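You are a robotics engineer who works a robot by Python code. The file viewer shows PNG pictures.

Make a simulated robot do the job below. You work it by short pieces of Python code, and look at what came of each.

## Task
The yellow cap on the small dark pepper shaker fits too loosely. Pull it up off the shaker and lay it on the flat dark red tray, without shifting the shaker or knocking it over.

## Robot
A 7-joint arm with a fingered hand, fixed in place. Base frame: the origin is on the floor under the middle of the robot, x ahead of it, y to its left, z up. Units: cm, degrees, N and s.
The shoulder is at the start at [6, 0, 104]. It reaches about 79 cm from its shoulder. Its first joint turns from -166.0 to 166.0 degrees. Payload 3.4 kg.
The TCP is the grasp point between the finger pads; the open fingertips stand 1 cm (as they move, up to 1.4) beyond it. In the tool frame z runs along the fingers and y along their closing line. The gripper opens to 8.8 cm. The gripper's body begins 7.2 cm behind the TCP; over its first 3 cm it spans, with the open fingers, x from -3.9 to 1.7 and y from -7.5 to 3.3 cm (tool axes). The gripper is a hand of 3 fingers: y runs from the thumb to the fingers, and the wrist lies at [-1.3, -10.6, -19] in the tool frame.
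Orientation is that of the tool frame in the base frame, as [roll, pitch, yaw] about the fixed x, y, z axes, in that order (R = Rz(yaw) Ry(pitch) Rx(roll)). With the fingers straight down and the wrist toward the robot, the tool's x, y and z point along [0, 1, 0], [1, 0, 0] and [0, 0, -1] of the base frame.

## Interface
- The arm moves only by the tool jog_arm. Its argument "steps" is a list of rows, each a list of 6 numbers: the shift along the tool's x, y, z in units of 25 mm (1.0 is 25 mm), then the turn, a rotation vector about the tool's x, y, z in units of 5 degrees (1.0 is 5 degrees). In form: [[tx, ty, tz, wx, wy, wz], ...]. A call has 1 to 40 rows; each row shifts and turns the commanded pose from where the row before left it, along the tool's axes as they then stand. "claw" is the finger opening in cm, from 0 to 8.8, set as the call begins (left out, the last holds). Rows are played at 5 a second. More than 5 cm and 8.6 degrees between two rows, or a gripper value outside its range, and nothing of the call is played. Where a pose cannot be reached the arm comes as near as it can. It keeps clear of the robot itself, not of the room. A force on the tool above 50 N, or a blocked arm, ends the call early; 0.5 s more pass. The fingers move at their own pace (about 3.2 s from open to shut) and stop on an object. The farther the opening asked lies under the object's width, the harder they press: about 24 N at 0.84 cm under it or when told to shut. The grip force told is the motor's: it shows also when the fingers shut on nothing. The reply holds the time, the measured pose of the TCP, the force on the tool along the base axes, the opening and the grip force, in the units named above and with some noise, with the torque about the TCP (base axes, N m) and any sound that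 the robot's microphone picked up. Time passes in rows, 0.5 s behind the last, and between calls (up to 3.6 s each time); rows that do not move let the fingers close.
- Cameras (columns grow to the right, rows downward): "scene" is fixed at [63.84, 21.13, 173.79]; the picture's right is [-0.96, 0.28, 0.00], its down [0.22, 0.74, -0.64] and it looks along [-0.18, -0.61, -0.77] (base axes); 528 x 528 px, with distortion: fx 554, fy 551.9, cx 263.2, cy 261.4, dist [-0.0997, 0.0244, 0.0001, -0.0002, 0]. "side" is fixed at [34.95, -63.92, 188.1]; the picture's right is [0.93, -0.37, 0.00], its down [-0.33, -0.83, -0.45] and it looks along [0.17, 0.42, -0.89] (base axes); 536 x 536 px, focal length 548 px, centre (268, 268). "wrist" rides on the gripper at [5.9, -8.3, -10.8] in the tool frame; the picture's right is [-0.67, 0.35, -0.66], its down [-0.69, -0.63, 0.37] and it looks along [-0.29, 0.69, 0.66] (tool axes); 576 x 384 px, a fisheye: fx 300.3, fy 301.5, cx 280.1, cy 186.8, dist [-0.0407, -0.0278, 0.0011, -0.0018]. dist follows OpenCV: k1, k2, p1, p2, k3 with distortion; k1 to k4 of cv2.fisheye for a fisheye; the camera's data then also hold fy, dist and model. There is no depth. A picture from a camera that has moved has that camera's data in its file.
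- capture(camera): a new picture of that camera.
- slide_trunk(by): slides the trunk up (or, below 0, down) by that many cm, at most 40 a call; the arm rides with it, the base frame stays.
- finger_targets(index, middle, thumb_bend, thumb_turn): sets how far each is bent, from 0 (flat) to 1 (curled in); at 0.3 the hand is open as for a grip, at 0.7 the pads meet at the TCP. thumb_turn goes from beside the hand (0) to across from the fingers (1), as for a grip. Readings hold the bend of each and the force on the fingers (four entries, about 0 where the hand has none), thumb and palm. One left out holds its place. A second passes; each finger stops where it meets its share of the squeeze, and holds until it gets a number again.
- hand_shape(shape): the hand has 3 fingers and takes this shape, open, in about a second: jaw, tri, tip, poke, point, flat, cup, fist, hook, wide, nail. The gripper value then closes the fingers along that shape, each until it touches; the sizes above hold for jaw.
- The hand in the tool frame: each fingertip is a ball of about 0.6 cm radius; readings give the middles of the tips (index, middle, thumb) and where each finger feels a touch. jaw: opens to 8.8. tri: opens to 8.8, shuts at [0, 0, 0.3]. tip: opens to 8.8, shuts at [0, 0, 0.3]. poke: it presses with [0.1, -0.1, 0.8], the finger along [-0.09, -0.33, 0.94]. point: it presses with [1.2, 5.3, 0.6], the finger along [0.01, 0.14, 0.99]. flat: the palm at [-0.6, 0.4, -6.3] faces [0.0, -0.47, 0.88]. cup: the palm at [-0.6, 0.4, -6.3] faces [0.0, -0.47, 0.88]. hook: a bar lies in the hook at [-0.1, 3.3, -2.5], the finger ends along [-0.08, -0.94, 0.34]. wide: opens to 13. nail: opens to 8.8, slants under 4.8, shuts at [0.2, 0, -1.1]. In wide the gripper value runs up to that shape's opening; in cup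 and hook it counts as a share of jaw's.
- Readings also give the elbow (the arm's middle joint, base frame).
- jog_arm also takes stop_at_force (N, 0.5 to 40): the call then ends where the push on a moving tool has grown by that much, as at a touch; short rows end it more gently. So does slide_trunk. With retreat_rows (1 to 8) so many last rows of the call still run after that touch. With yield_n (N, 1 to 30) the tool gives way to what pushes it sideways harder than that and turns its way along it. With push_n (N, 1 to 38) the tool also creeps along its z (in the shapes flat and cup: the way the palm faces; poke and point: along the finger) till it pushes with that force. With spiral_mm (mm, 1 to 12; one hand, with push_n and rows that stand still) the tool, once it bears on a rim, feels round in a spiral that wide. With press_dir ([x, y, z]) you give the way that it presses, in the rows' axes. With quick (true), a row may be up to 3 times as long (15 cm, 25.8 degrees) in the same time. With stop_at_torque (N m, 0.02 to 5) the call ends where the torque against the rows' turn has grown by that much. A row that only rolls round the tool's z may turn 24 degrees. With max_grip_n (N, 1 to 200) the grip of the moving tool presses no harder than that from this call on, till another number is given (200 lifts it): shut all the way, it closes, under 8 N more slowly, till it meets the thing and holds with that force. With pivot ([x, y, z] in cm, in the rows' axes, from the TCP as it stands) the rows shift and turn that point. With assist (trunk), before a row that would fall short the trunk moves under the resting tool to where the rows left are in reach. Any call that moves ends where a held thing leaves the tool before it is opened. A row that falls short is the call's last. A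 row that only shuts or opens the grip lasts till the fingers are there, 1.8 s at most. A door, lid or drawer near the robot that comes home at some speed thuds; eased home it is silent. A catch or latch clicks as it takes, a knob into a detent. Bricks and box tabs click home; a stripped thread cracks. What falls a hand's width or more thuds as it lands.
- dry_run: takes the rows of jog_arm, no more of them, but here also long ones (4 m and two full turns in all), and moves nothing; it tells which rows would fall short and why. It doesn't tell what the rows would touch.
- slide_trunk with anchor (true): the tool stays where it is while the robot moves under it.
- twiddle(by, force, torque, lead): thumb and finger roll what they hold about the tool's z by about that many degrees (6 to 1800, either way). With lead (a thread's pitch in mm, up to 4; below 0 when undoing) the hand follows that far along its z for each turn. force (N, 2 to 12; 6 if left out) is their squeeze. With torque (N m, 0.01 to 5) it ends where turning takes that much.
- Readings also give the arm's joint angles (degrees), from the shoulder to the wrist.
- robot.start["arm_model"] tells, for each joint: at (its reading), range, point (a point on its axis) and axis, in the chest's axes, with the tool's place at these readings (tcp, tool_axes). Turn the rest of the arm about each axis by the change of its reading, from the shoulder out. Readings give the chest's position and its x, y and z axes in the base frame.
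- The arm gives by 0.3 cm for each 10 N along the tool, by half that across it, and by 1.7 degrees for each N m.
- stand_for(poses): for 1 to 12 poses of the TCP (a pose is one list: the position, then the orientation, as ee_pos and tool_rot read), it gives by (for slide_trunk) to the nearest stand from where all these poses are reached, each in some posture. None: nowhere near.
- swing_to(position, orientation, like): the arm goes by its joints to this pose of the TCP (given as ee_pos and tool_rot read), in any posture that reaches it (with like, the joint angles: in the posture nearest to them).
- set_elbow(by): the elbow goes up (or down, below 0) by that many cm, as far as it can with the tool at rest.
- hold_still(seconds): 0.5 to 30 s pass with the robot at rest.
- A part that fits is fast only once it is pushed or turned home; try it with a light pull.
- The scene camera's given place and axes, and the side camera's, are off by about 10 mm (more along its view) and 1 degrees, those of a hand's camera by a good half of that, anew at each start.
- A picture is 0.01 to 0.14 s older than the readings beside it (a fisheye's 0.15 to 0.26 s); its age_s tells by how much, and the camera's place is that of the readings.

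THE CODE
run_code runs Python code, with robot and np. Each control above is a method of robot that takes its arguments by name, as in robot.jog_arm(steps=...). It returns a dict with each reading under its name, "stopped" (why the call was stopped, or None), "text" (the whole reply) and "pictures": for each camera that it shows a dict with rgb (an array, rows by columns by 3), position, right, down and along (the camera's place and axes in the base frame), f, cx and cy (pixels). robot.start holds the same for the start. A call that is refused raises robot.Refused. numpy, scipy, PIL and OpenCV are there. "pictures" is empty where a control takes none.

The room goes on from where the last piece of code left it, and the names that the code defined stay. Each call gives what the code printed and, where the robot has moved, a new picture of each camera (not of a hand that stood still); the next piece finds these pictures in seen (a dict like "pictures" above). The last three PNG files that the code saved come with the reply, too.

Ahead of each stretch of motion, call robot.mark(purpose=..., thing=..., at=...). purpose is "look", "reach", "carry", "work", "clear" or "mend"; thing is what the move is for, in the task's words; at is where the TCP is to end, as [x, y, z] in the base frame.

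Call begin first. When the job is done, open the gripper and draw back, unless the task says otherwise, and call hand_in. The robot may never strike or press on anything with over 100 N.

Request:
begin()

```text
The code runs in /workdir/runs/start0.
time_s: 0.0
ee_pos: [15.67, -37.0, 117.56]
tool_rot: [-180.0, 0.1, 90.0]
contact_force: [0.1, 0.2, 0.3]
torque: [-0.02, -0.01, 0.01]
opening: 8.75
gripper_force: 0.1
shape: jaw
bend: [0.3, 0.3, 0.3, 0.97]
finger forces: [0.0, 0.0, 0.0, 0.1, 0.1, 0.0]
fingertips: [[0.48, 4.93, 0.18], [-0.85, 4.97, 0.33], [0.04, -5.02, 0.15]]
joint angles: [85.5, 10.5, -6.7, 71.6, 38.6, 97.5, -86.8]
elbow: [5.84, -7.99, 129.24]
trunk travel left (down, up): [-51.3, 7.7]
chest position: [-0.07, -0.08, 103.96]
chest axes: [[1.0, -0.0002, 0.0009], [0.0002, 1.0, 0.0001], [-0.0009, -0.0001, 1.0]]
at 0 s; pictures: scene, wrist, side
```

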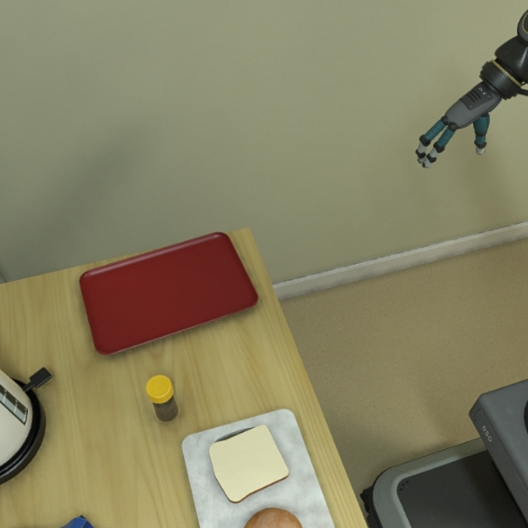

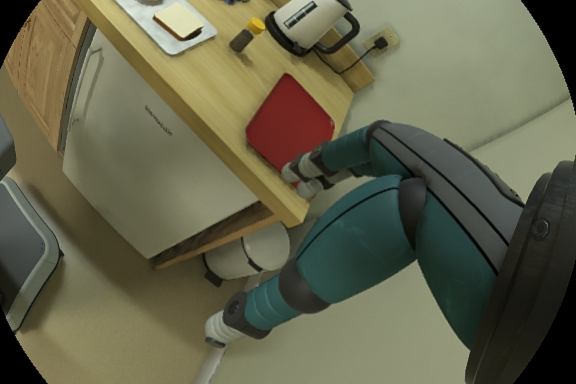

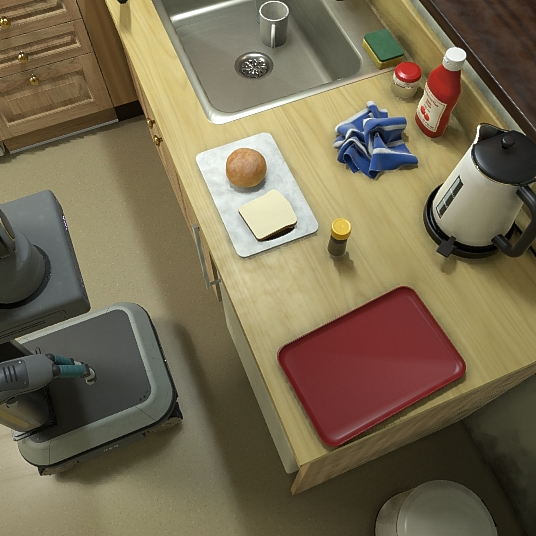

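```python
import cv2, json
from PIL import Image
S=robot.start
print(S.keys())
print(S['arm_model'])
for k,p in S['pictures'].items():
    print(k,{a:b for a,b in p.items() if a!='rgb'})
def crop(p,c,r,s,name):
    im=p['rgb'] if isinstance(p,dict) else p
    x0,y0=int(c[0]-r),int(c[1]-r)
    I=Image.fromarray(np.asarray(im).astype(np.uint8)).crop((x0,y0,x0+2*r,y0+2*r)).resize((2*r*s,2*r*s),Image.BICUBIC)
    I.save(name); return x0,y0
print(crop(S['pictures']['scene'],(163,398),36,12,'a.png'))
print(crop(S['pictures']['side'],(339,238),36,12,'b.png'))
print(crop(S['pictures']['wrist'],(247,36),36,12,'c.png'))
```

```text
dict_keys(['stopped', 'text', 'time_s', 'ee_pos', 'tool_rot', 'contact_force', 'torque', 'opening', 'gripper_force', 'shape', 'bend', 'finger forces', 'fingertips', 'joint angles', 'elbow', 'trunk travel left (down, up)', 'chest position', 'chest axes', 'pictures', 'arm_model'])
{'at': [85.53, 10.5, -6.73, 71.62, 38.58, 97.53, -86.77], 'range': [[-164.0, 164.0], [-84.0, 118.0], [-147.0, 147.0], [2.0, 147.0], [-164.0, 164.0], [-115.0, 115.0], [-172.0, 172.0]], 'point': [[6.08, 0.01, -15.32], [6.09, 0.01, 0.03], [6.21, -1.41, 7.71], [6.34, -8.09, 25.01], [6.1, -17.46, 29.78], [5.38, -38.36, 32.7], [9.59, -38.36, 27.11]], 'axis': [[-0.0009, -0.0001, -1.0], [0.997, 0.0779, -0.0009], [0.0151, -0.1816, 0.9832], [0.999, -0.0375, -0.0223], [-0.0341, -0.9898, 0.1384], [0.798, 0.0564, 0.6], [0.601, -0.0001, -0.7993]], 'slides': [False, False, False, False, False, False, False], 'tcp': [15.95, -37.1, 13.71], 'tool_axes': [[0.0001, 1.0, -0.0001], [1.0, -0.0001, -0.0011], [-0.0011, -0.0001, -1.0]]}
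scene {'position': array([ 63.84,  21.13, 173.79]), 'right': array([-0.9591,  0.283 ,  0.    ]), 'down': array([ 0.2182,  0.7395, -0.6368]), 'along': array([-0.1802, -0.6108, -0.771 ]), 'f': 554.0, 'cx': 263.2, 'cy': 261.4, 'fy': 551.9, 'dist': array([-0.0997,  0.0244,  0.0001, -0.0002,  0.    ]), 'model': 'radial', 'age_s': 0.079}
wrist {'position': array([  7.45, -31.26, 128.48]), 'right': array([ 0.3491, -0.6703,  0.6549]), 'down': array([-0.6292, -0.6855, -0.3663]), 'along': array([ 0.6945, -0.2842, -0.661 ]), 'f': 300.3, 'cx': 280.1, 'cy': 186.8, 'fy': 301.5, 'dist': array([-0.0407, -0.0278,  0.0011, -0.0018]), 'model': 'fisheye', 'age_s': 0.198}
side {'position': array([ 34.95, -63.92, 188.1 ]), 'right': array([ 0.9289, -0.3703,  0.    ]), 'down': array([-0.3301, -0.8282, -0.453 ]), 'along': array([ 0.1677,  0.4208, -0.8915]), 'f': 547.5, 'cx': 268.0, 'cy': 268.0, 'age_s': 0.063}
(127, 362)
(303, 202)
(211, 0)
at 0 s; pictures: a.png, b.png, c.png
```

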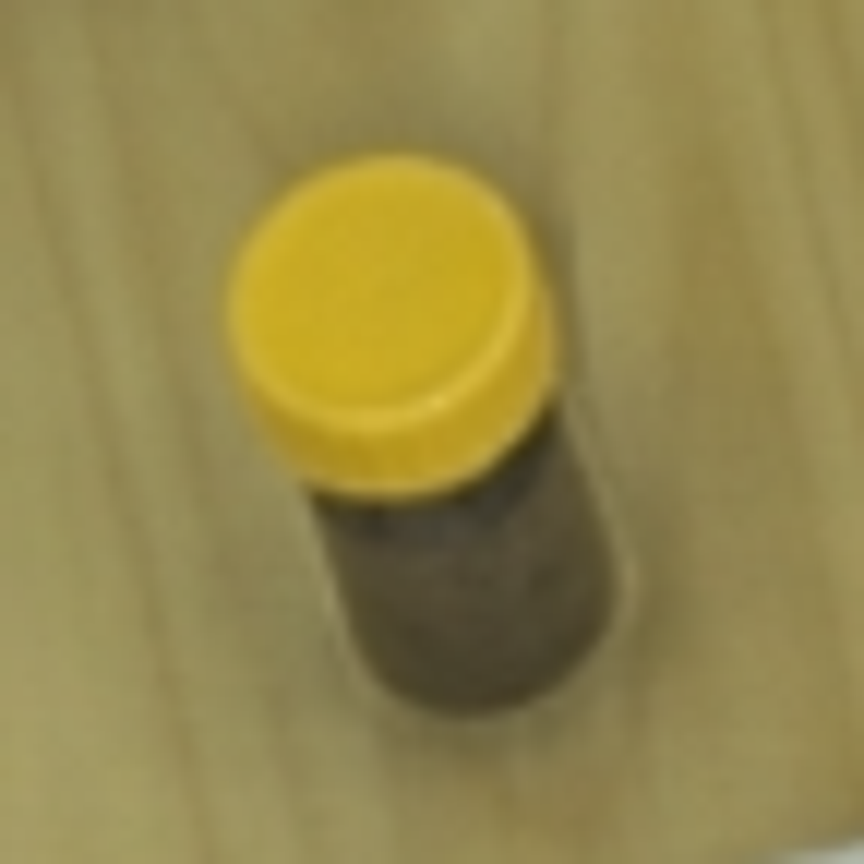

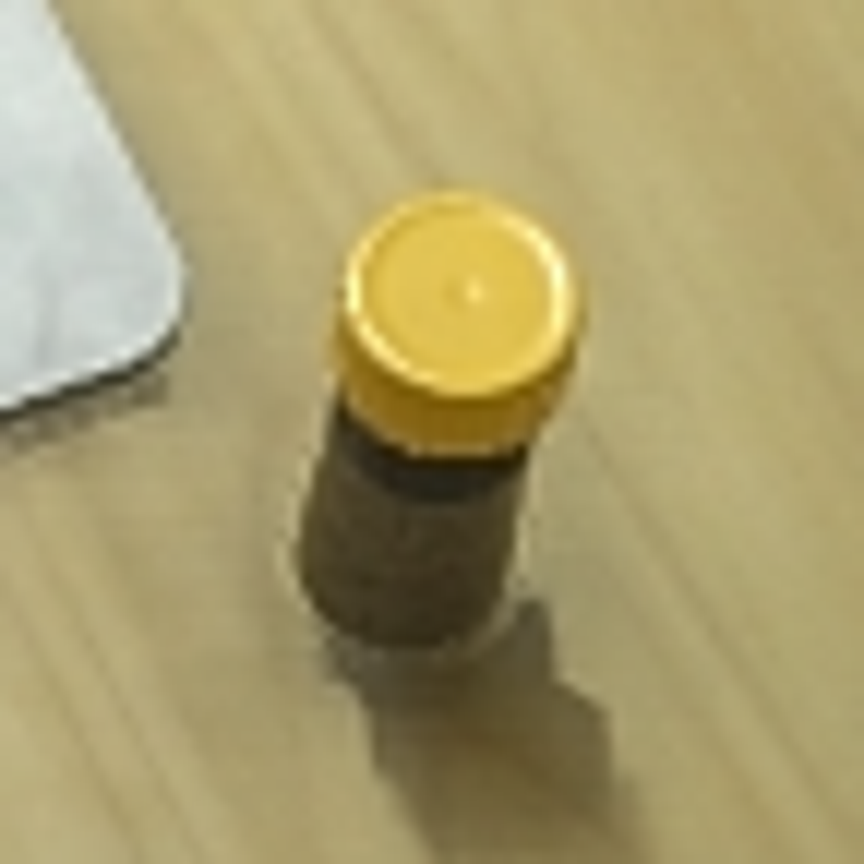

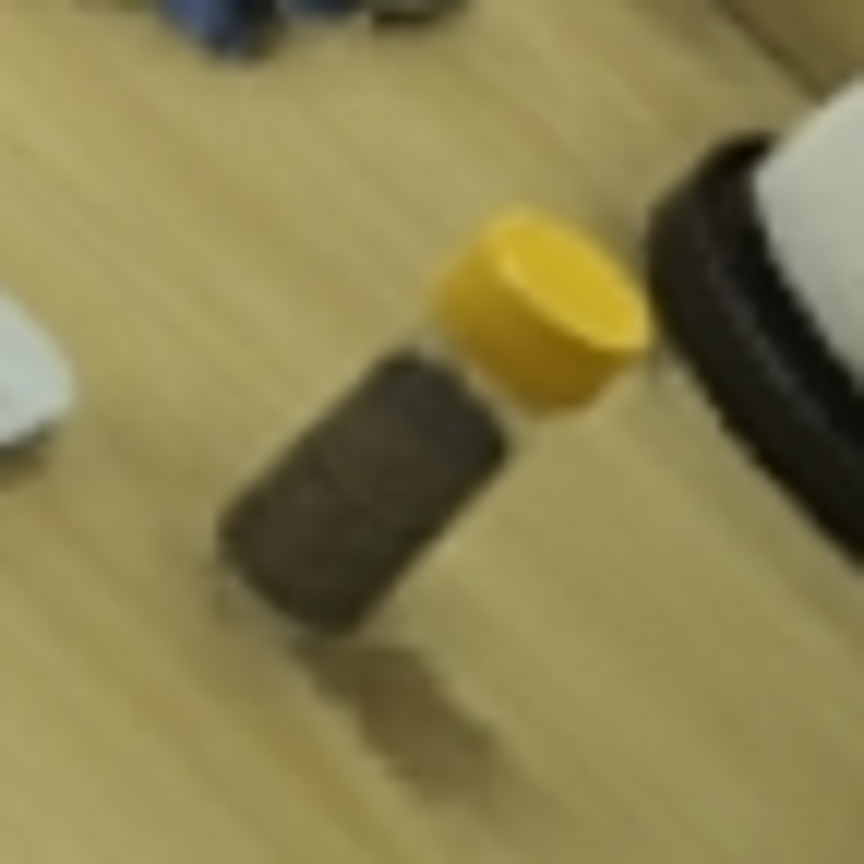

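```python
from scipy.spatial.transform import Rotation as Rot
from scipy.optimize import least_squares
def KD(p):
    return np.array([[p['f'],0,p['cx']],[0,p.get('fy',p['f']),p['cy']],[0,0,1.]]), np.array(p.get('dist',np.zeros(5)),float)
def RC(p): return np.stack([p['right'],p['down'],p['along']],1)
def ray(p,uv):
    K,D=KD(p); uv=np.array(uv,float).reshape(1,1,2)
    n=(cv2.fisheye.undistortPoints(uv,K,D) if p.get('model')=='fisheye' else cv2.undistortPoints(uv,K,D)).ravel()
    d=RC(p)@np.array([n[0],n[1],1]); return np.array(p['position'],float),d/np.linalg.norm(d)
def proj(p,X):
    K,D=KD(p); X=np.array(X,float).reshape(-1,3); Xc=(X-p['position'])@RC(p)
    if p.get('model')=='fisheye': return cv2.fisheye.projectPoints(Xc.reshape(-1,1,3),np.zeros(3),np.zeros(3),K,D)[0].reshape(-1,2)
    return cv2.projectPoints(Xc,np.zeros(3),np.zeros(3),K,D)[0].reshape(-1,2)
def tri(rs):
    A=sum(np.eye(3)-np.outer(d,d) for o,d in rs); b=sum((np.eye(3)-np.outer(d,d))@o for o,d in rs)
    X=np.linalg.solve(A,b); return X,[round(float(np.linalg.norm(np.cross(X-o,d))),2) for o,d in rs]
def onz(p,uv,z):
    o,d=ray(p,uv); return o+d*(z-o[2])/d[2]
np.set_printoptions(precision=2,suppress=True)
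P=S['pictures']; sc,sd,wr=P['scene'],P['side'],P['wrist']
f=lambda o,u:(o[0]+u[0]/12-.5,o[1]+u[1]/12-.5)
a=f((127,362),(380,290)); b=f((303,202),(460,292)); c=f((211,0),(572,280))
print(a,b,c)
for comb in [(0,1),(0,2),(1,2),(0,1,2)]:
    rs=[ray(sc,a),ray(sd,b),ray(wr,c)]
    print(comb,tri([rs[i] for i in comb]))
a2=f((127,362),(490,605)); b2=f((303,202),(402,565)); c2=f((211,0),(280,585))
print(tri([ray(sc,a2),ray(sd,b2),ray(wr,c2)]))
for k in P: Image.fromarray(P[k]['rgb']).resize((P[k]['rgb'].shape[1]*2,P[k]['rgb'].shape[0]*2),Image.BICUBIC).save(k+'.png')
```

```text
(158.16666666666666, 385.6666666666667) (340.8333333333333, 225.83333333333334) (258.1666666666667, 22.833333333333332)
(0, 1) (array([ 67.89, -19.02,  99.66]), [0.24, 0.24])
(0, 2) (array([ 68.3 , -19.55,  99.91]), [0.54, 0.54])
(1, 2) (array([ 67.1 , -19.97, 100.95]), [0.3, 0.3])
(0, 1, 2) (array([ 67.92, -19.4 , 100.07]), [0.49, 0.47, 0.72])
(array([ 67.95, -19.34,  90.94]), [0.46, 0.4, 0.74])
at 0 s; pictures: scene.png, wrist.png, side.png
```

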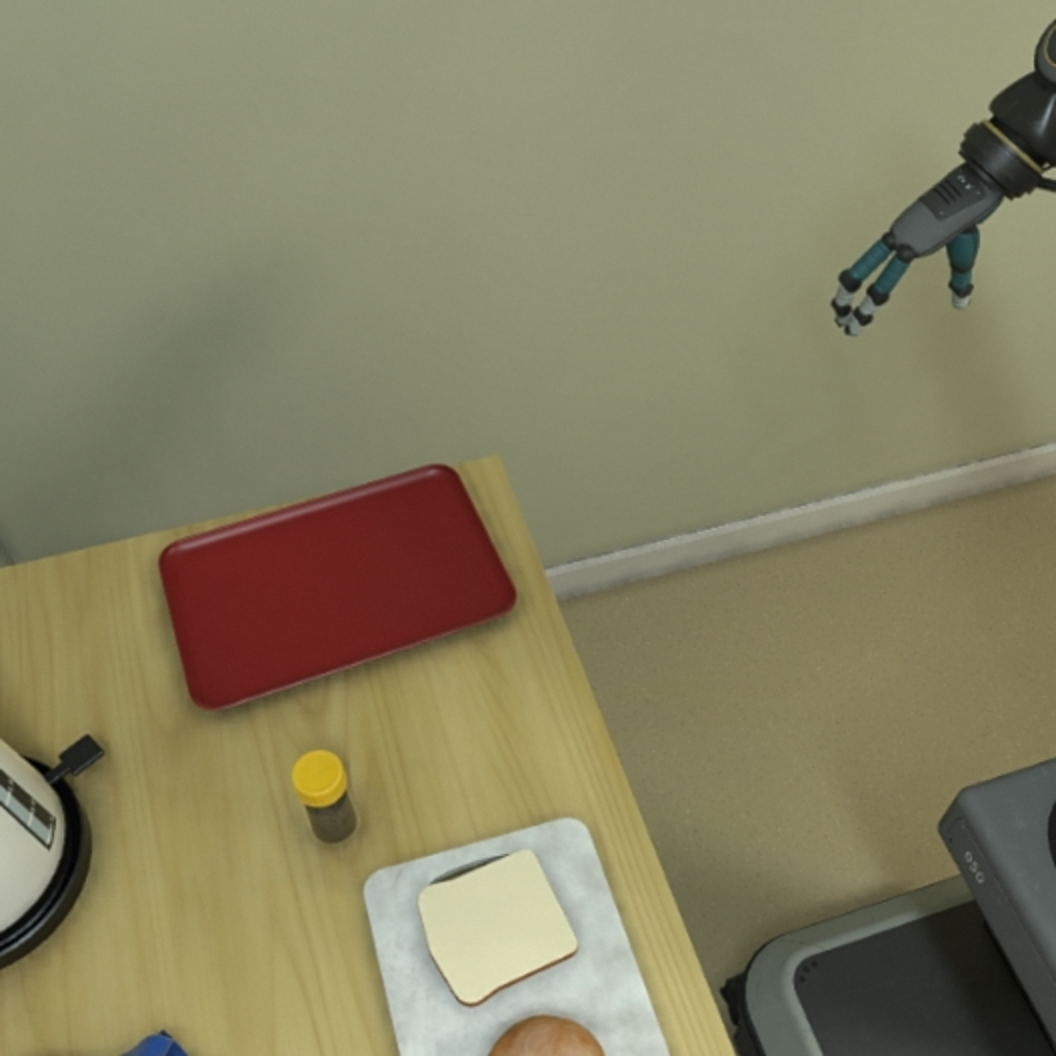

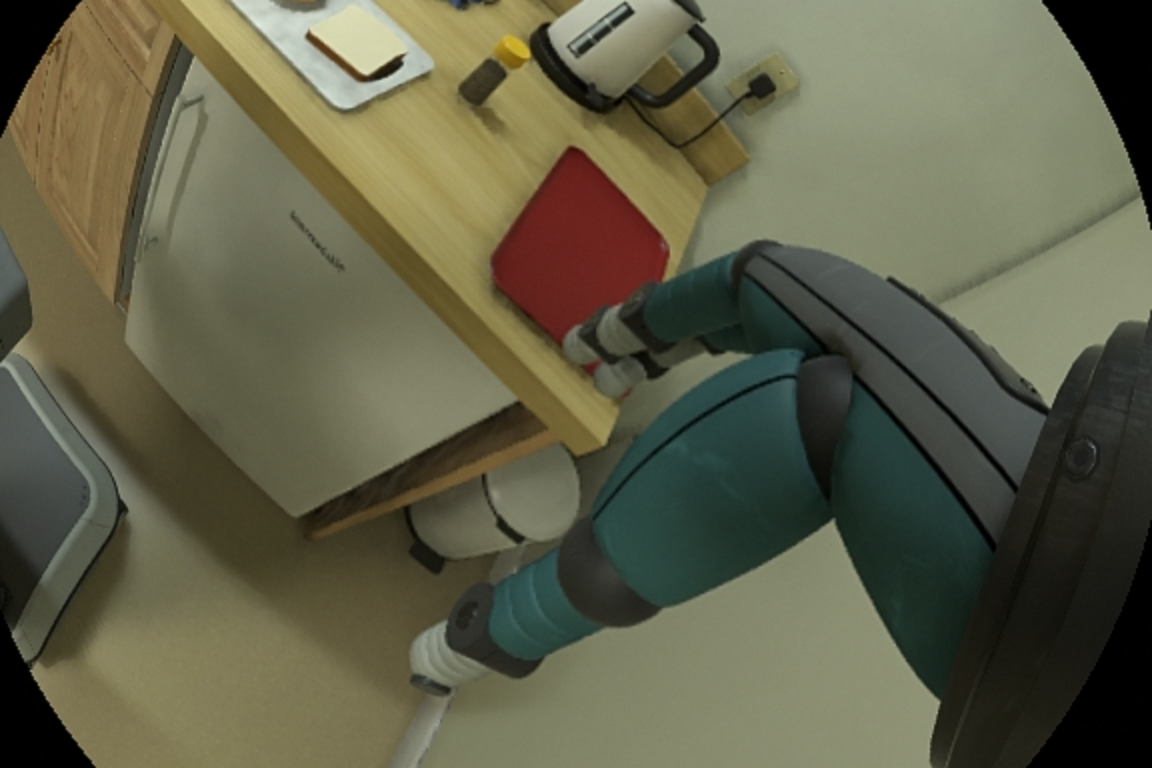

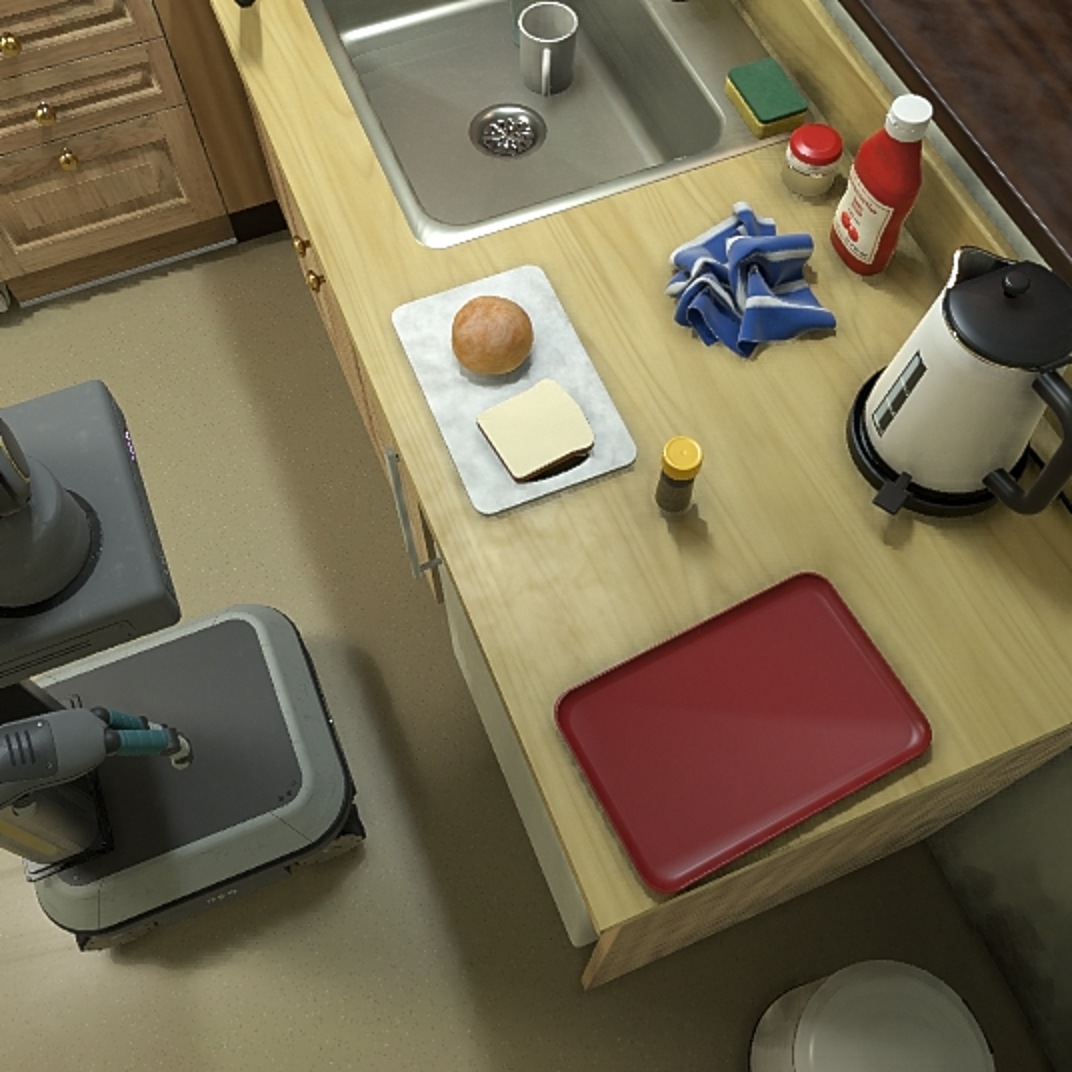

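```python
from PIL import ImageDraw
def Rof(r): return Rot.from_euler('xyz',r['tool_rot'],degrees=True).as_matrix()
def tips(r): return np.array(r['ee_pos'])+np.array(r['fingertips'])@Rof(r).T
def avgcap(cam,n=5):
    ps=[robot.capture(camera=cam)['pictures'][cam] for i in range(n)]
    p=dict(ps[0]); p['rgb']=np.mean([q['rgb'] for q in ps],0).round().astype(np.uint8)
    for k in ('position','right','down','along'): p[k]=np.mean([q[k] for q in ps],0)
    return p
def show(p,c,r,s,name,pts=None,polys=None):
    x0,y0=crop(p,c,r,s,name); I=Image.open(name); d=ImageDraw.Draw(I)
    T=lambda q:((q[0]+.5-x0)*s,(q[1]+.5-y0)*s)
    for q in (pts if pts is not None else []):
        u,v=T(q); d.ellipse((u-3,v-3,u+3,v+3),outline=(255,0,255))
    for pl in (polys or []): d.line([T(q) for q in pl],fill=(0,255,255))
    I.save(name); return x0,y0
P0={k:avgcap(k) for k in P}
T0=tips(S); print(T0)
for k,r,s in (('scene',48,10),('side',32,14),('wrist',120,4)):
    q=proj(P0[k],T0); print(k,q,show(P0[k],(q.max(0)+q.min(0))/2,r,s,k+'.png',q))
```

```text
[[ 20.6  -36.52 117.38]
 [ 20.64 -37.85 117.23]
 [ 10.65 -36.96 117.41]]
scene [[422.42 159.6 ]
 [418.17 155.16]
 [475.44 147.28]] (398, 105)
side [[ 89.91 374.82]
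 [ 92.91 384.27]
 [ 14.42 405.99]] (21, 358)
wrist [[294.24 176.71]
 [306.94 192.32]
 [224.33 330.9 ]] (145, 133)
at 0 s; pictures: scene.png, side.png, wrist.png
```

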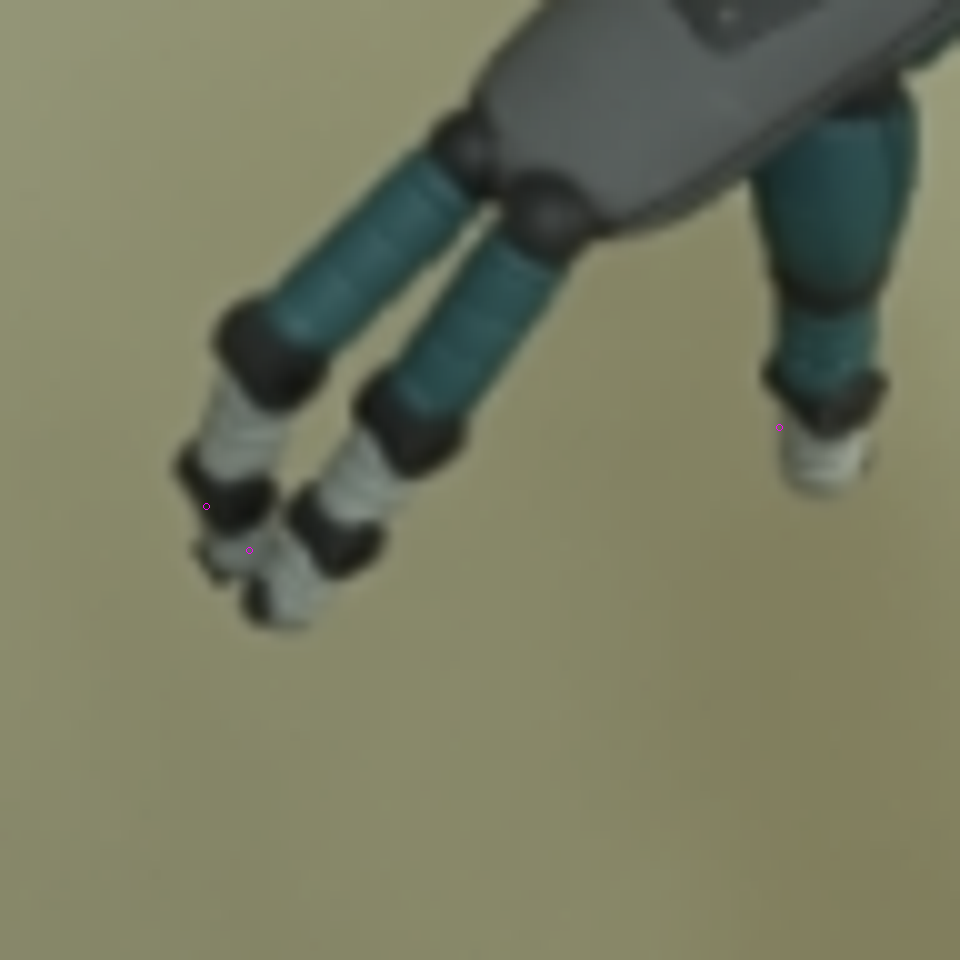

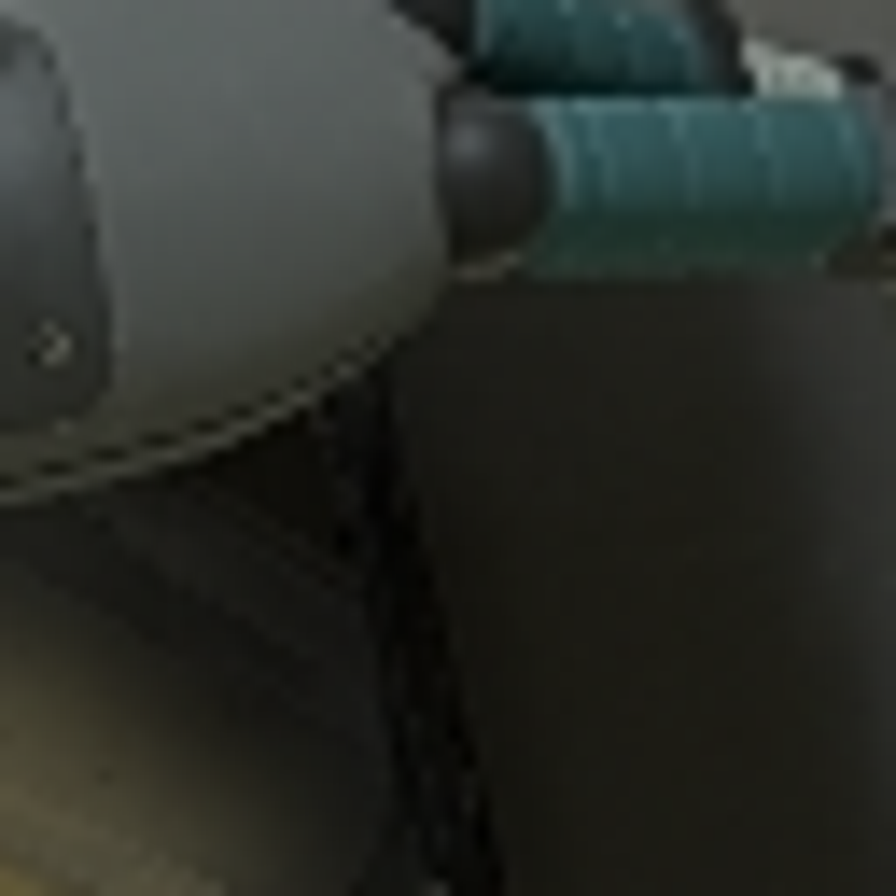

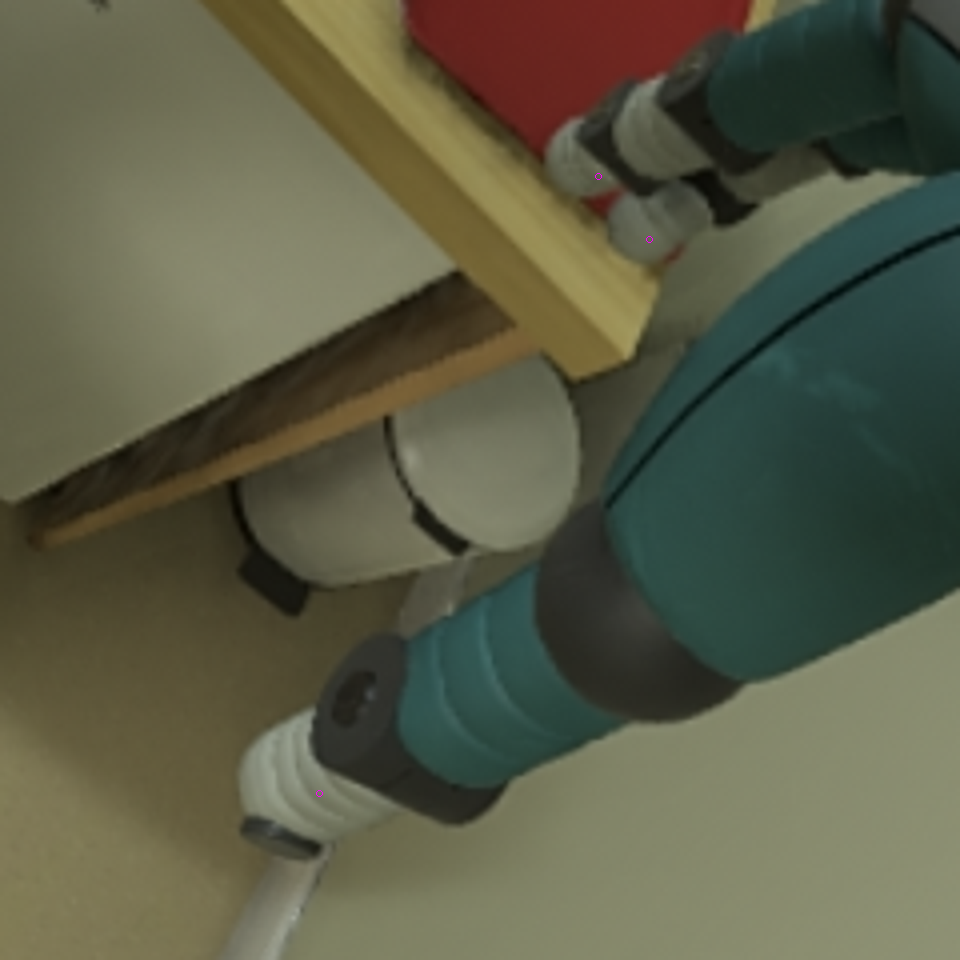

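```python
print(show(P0['scene'],(245,462),66,8,'a.png'))
print(show(P0['side'],(270,215),54,9,'b.png'))
print(show(P0['wrist'],(180,40),42,12,'c.png'))
```

```text
(179, 396)
(216, 161)
(138, -2)
at 0 s; pictures: a.png, b.png, c.png
```

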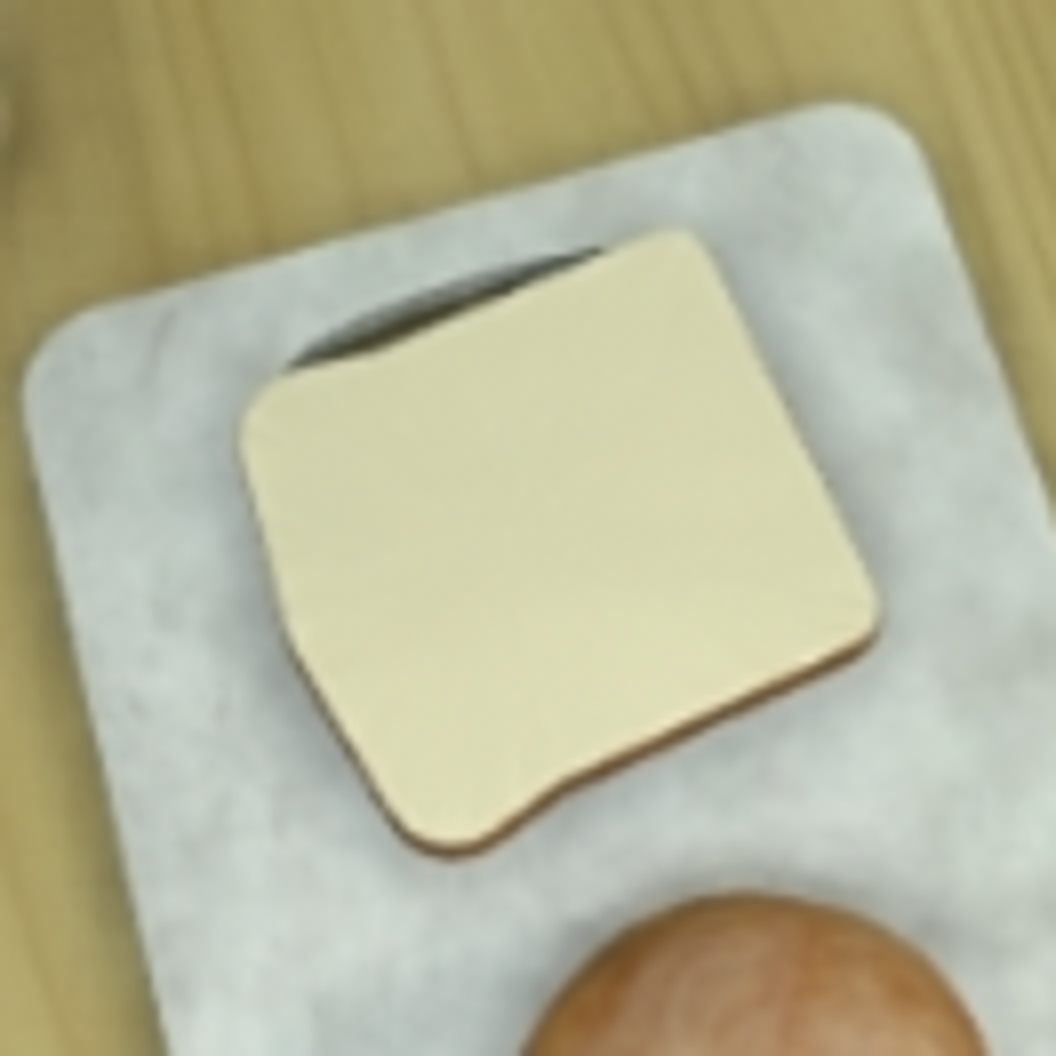

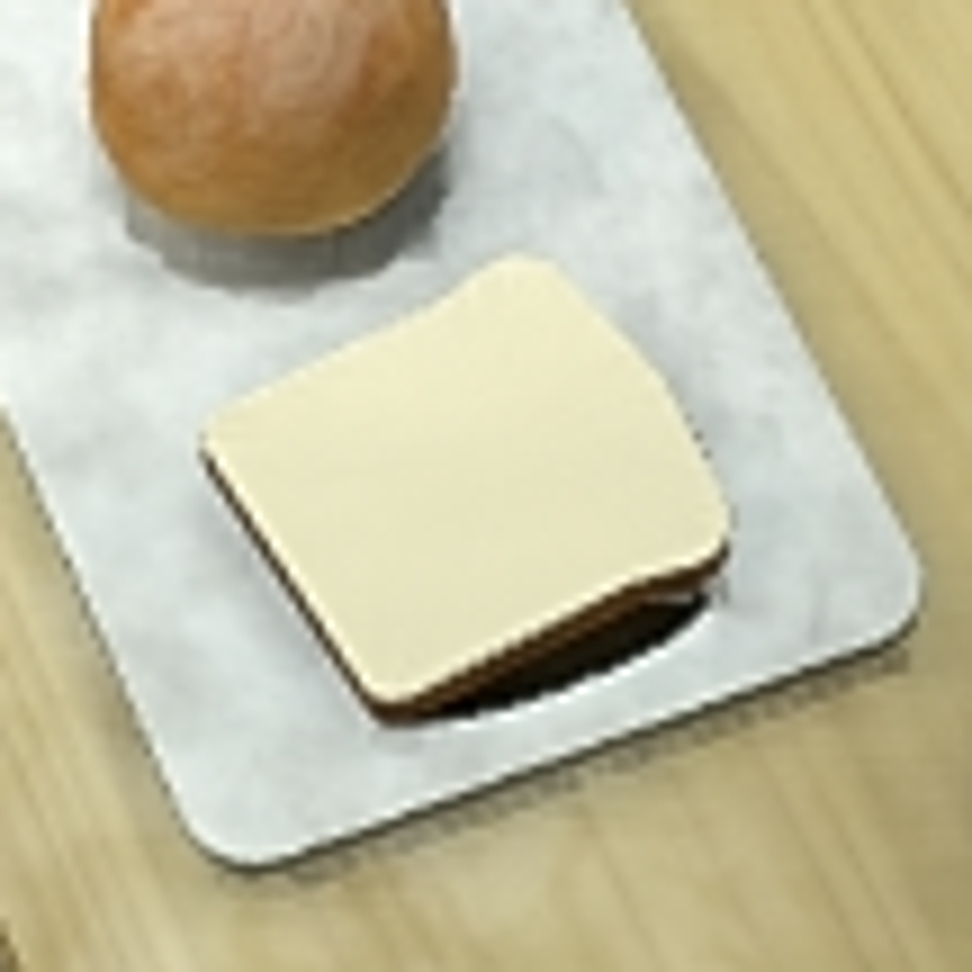

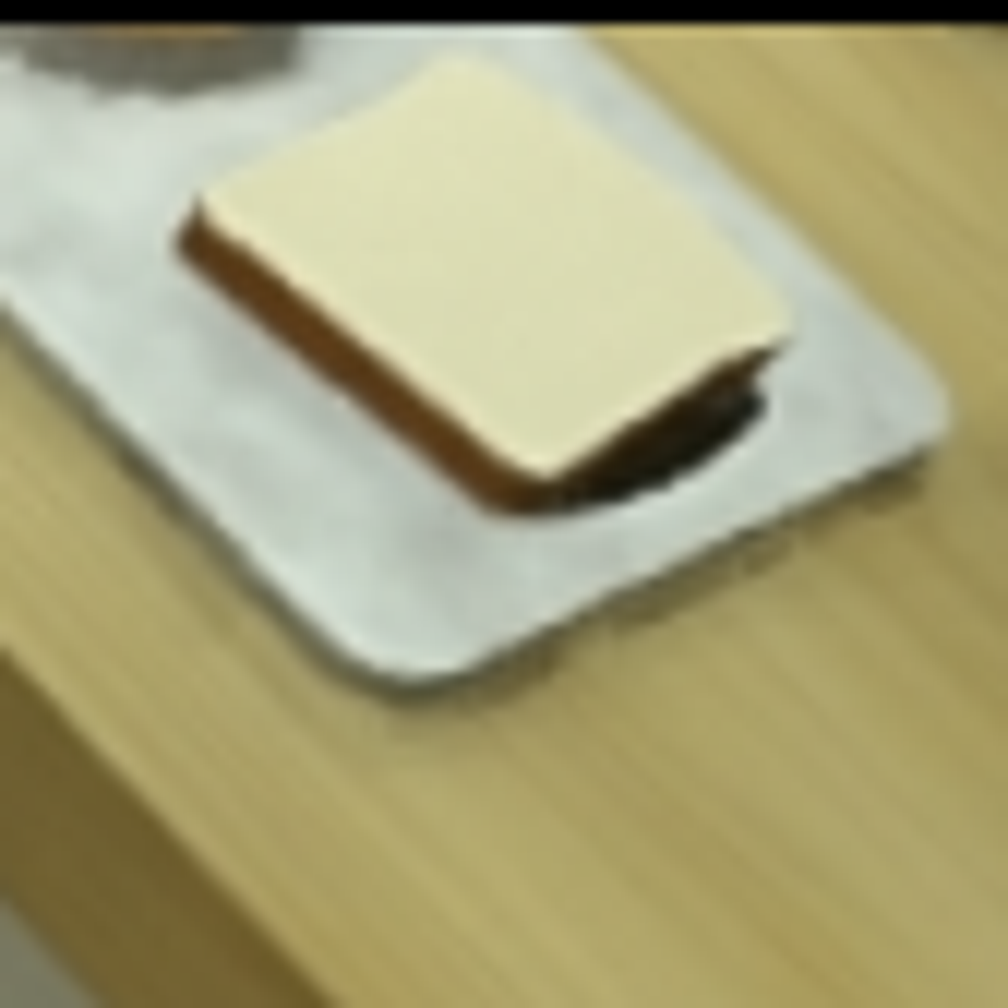

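```python
def multi(items,name,r=20,s=12):
    ims=[]
    for p,c,pts in items:
        print(show(p,c,r,s,'/tmp/t.png',pts)); ims.append(np.array(Image.open('/tmp/t.png')))
    Image.fromarray(np.hstack(ims)).save(name)
multi([(P0['scene'],(249,228),None),(P0['side'],(300,470),None),(P0['wrist'],(305,210),None)],'a.png')
multi([(P0['side'],(88,375),proj(P0['side'],T0))],'b.png',20,20)
```

```text
(229, 208)
(280, 450)
(285, 190)
(68, 355)
at 0 s; pictures: a.png, t.png, b.png
```

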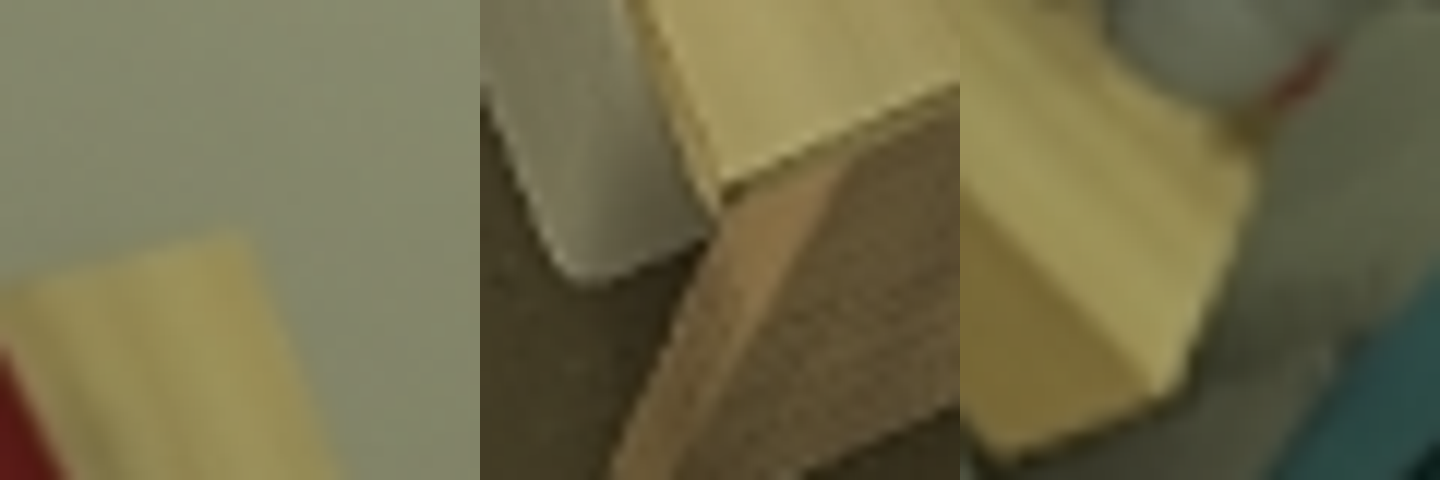

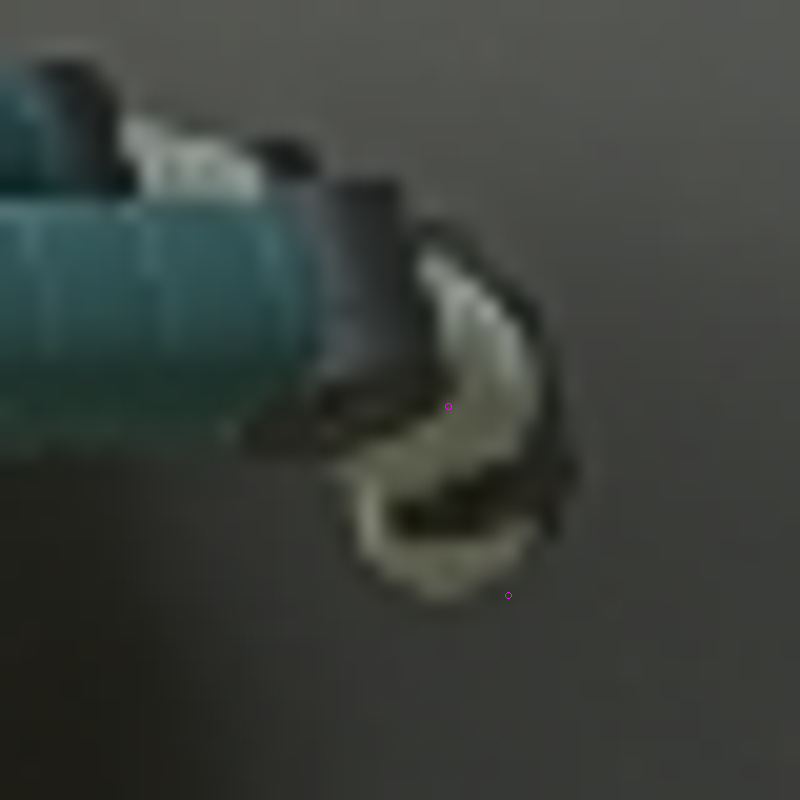

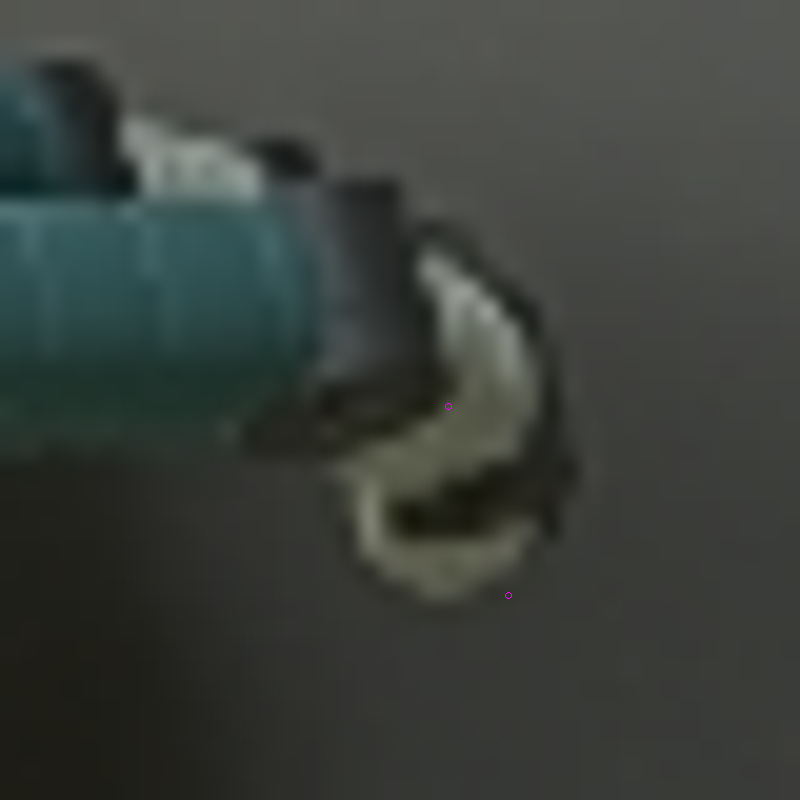

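```python
def g(o,s,u): return (o[0]+u[0]/s-.5,o[1]+u[1]/s-.5)
def corr(p,x):
    R0=RC(p); R=R0@Rot.from_rotvec(np.radians(x[:3])).as_matrix()
    q=dict(p); q['right'],q['down'],q['along']=R.T; q['position']=p['position']+R0@x[3:6]; return q
V={('scene',0):P0['scene'],('side',0):P0['side'],('wrist',0):P0['wrist']}
s0,d0,w0=('scene',0),('side',0),('wrist',0)
L={}
L['corner']={s0:g((229,208),12,(245,228)),d0:g((280,450),12,(244,188)),w0:g((285,190),12,(202,398))}
for n,(u1,u2,u3) in dict(A=((688,232),(388,703),(543,476)),B=((876,620),(204,440),(202,203)),C=((440,845),(530,254),(462,50)),D=((252,400),(728,540),(792,330)),E=((896,81.5),(217,883),(387,699)),F=((6,335),(948,617),(974,424))).items():
    L[n]={s0:g((179,396),8,u1),d0:g((216,161),9,u2),w0:g((138,-2),12,u3)}
L['cap']={s0:a,d0:b,w0:c}
KN=[(s0,T0[0],g((398,105),10,(292,595)),1),(s0,T0[2],g((398,105),10,(822,458)),1),(d0,T0[1],g((68,355),20,(445,525)),1),
    (w0,T0[0],g((145,133),4,(584,161)),1.5),(w0,T0[1],g((145,133),4,(645,228)),1.5),(w0,T0[2],g((145,133),4,(298,783)),2)]
ci={'scene':0,'side':1,'wrist':2}
def BA():
    names=list(L); X0=np.concatenate([tri([ray(V[k],u) for k,u in L[n].items()])[0] for n in names])
    def res(x):
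        r=[]; C={k:corr(V[k],x[6*ci[k[0]]:][:6]) for k in V}
        for i,n in enumerate(names):
            for k,u in L[n].items(): r+=list((proj(C[k],x[18+3*i:21+3*i])[0]-u)/0.6)
        for k,X,u,s in KN: r+=list((proj(C[k],X)[0]-u)/s)
        r+=list(x[:18]/np.array([.6,.6,.6,.6,.6,1.]*2+[.35,.35,.35,.35,.35,.5]))
        return np.array(r)
    o=least_squares(res,np.r_[np.zeros(18),X0]); cov=np.linalg.inv(o.jac.T@o.jac); sg=np.sqrt(np.diag(cov))
    print('cost',o.cost,len(o.fun)); print(o.x[:18].reshape(3,6))
    for i,n in enumerate(names): print(n,o.x[18+3*i:21+3*i],sg[18+3*i:21+3*i])
    return o.x[:18].reshape(3,6),{n:o.x[18+3*i:21+3*i] for i,n in enumerate(names)}
CX,LM=BA()
C0={k:corr(P0[k],CX[ci[k]]) for k in P0}
for u,v in [((519,602),(552,702)),((452,461),(660,900)),((158,548),(936,745)),((200,714),(817,568))]:
    print(tri([ray(C0['scene'],np.array(u)/2-.5),ray(C0['side'],np.array(v)/2-.5)]))
print('foot',tri([ray(C0['scene'],a2),ray(C0['side'],b2),ray(C0['wrist'],c2)]))
print('kettle switch',tri([ray(C0['scene'],(41,377)),ray(C0['side'],(446,247))]),onz(C0['side'],(424,215),LM['corner'][2]+1))
```

```text
cost 9.49478760812966 78
[[ 0.1  -0.03  0.18 -0.4  -0.67  0.91]
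 [-0.08  0.25  0.37  0.37  0.35 -0.71]
 [ 0.08  0.21 -0.54  0.09  0.22  0.15]]
corner [ 44.7  -55.51  90.74] [0.26 0.24 0.33]
A [ 54.18 -12.97  92.95] [0.32 0.27 0.32]
B [52.98 -4.77 92.88] [0.32 0.31 0.34]
C [61.65 -3.05 93.12] [0.38 0.33 0.37]
D [ 62.9  -12.01  92.93] [0.38 0.3  0.35]
E [ 49.13 -15.18  91.75] [0.29 0.25 0.32]
F [ 67.11 -15.06  91.67] [0.41 0.3  0.37]
cap [ 68.18 -20.12 100.09] [0.4  0.27 0.31]
(array([ 48.35, -35.82,  92.63]), [0.03, 0.03])
(array([ 49.99, -55.12,  91.88]), [0.28, 0.28])
(array([ 79.3 , -52.4 ,  91.54]), [0.09, 0.09])
(array([ 77.47, -32.79,  91.96]), [0.14, 0.14])
foot (array([ 68.2 , -20.13,  90.97]), [0.07, 0.12, 0.11])
kettle switch (array([ 86.65, -29.66,  95.07]), [0.27, 0.27]) [ 88.46 -20.07  91.74]
at 0 s; pictures: none, as the robot has not moved
```

```python
RD=Rot.from_euler('xyz',[180,0,90],degrees=True).as_matrix()
def rows_for(p0,R0,pts,R1=None):
    R1=R0 if R1 is None else R1; n=len(pts); rv=Rot.from_matrix(R0.T@R1).as_rotvec()/n
    rows=[]; p=np.array(p0,float); R=R0.copy()
    for q in pts:
        rows.append([float(v) for v in np.r_[R.T@(q-p)/2.5,np.degrees(rv)/5]]); p=np.array(q,float); R=R@Rot.from_rotvec(rv).as_matrix()
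    return rows
def bez(ctrl,n):
    ctrl=np.array(ctrl,float); t=np.linspace(0,1,400)[:,None]; from math import comb
    m=len(ctrl)-1; B=sum(comb(m,i)*t**i*(1-t)**(m-i)*ctrl[i] for i in range(m+1))
    s=np.r_[0,np.cumsum(np.linalg.norm(np.diff(B,axis=0),axis=1))]; u=np.arange(1,n+1)/n; u=(3*u*u-2*u**3)*s[-1]
    return np.stack([np.interp(u,s,B[:,i]) for i in range(3)],1)
p0=np.array(S['ee_pos']); pre=np.array([68.2,-20.0,104.0])
pts=bez([p0,[40,-29,116],[68.2,-20,114],pre],24)
rows=rows_for(p0,Rof(S),pts,RD)
print(np.abs(rows).max(0))
print(robot.dry_run(steps=rows+rows_for(pre,RD,np.array([[68.2,-20,99],[68.2,-20,105],[64,-43,100],[64,-43,92]])))['text'])
```

```text
[0.45 1.4  0.58 0.   0.   0.  ]
would fall short: row 18, 19, 20, 21, 22, 23, 24, 25, 26, 27, 28 (row 18: the arm is stretched; short by 0.7 cm and 0.0 degrees; no clear posture reaches the last pose from here; with assist the robot looks for a place from which the rows are in reach)
fingertips at the last pose, as now bent (base frame): [[69.1, -42.6, 91.9], [69.2, -44.0, 91.8], [59.2, -43.1, 92.0]]
at 0 s; pictures: scene, wrist, side
```

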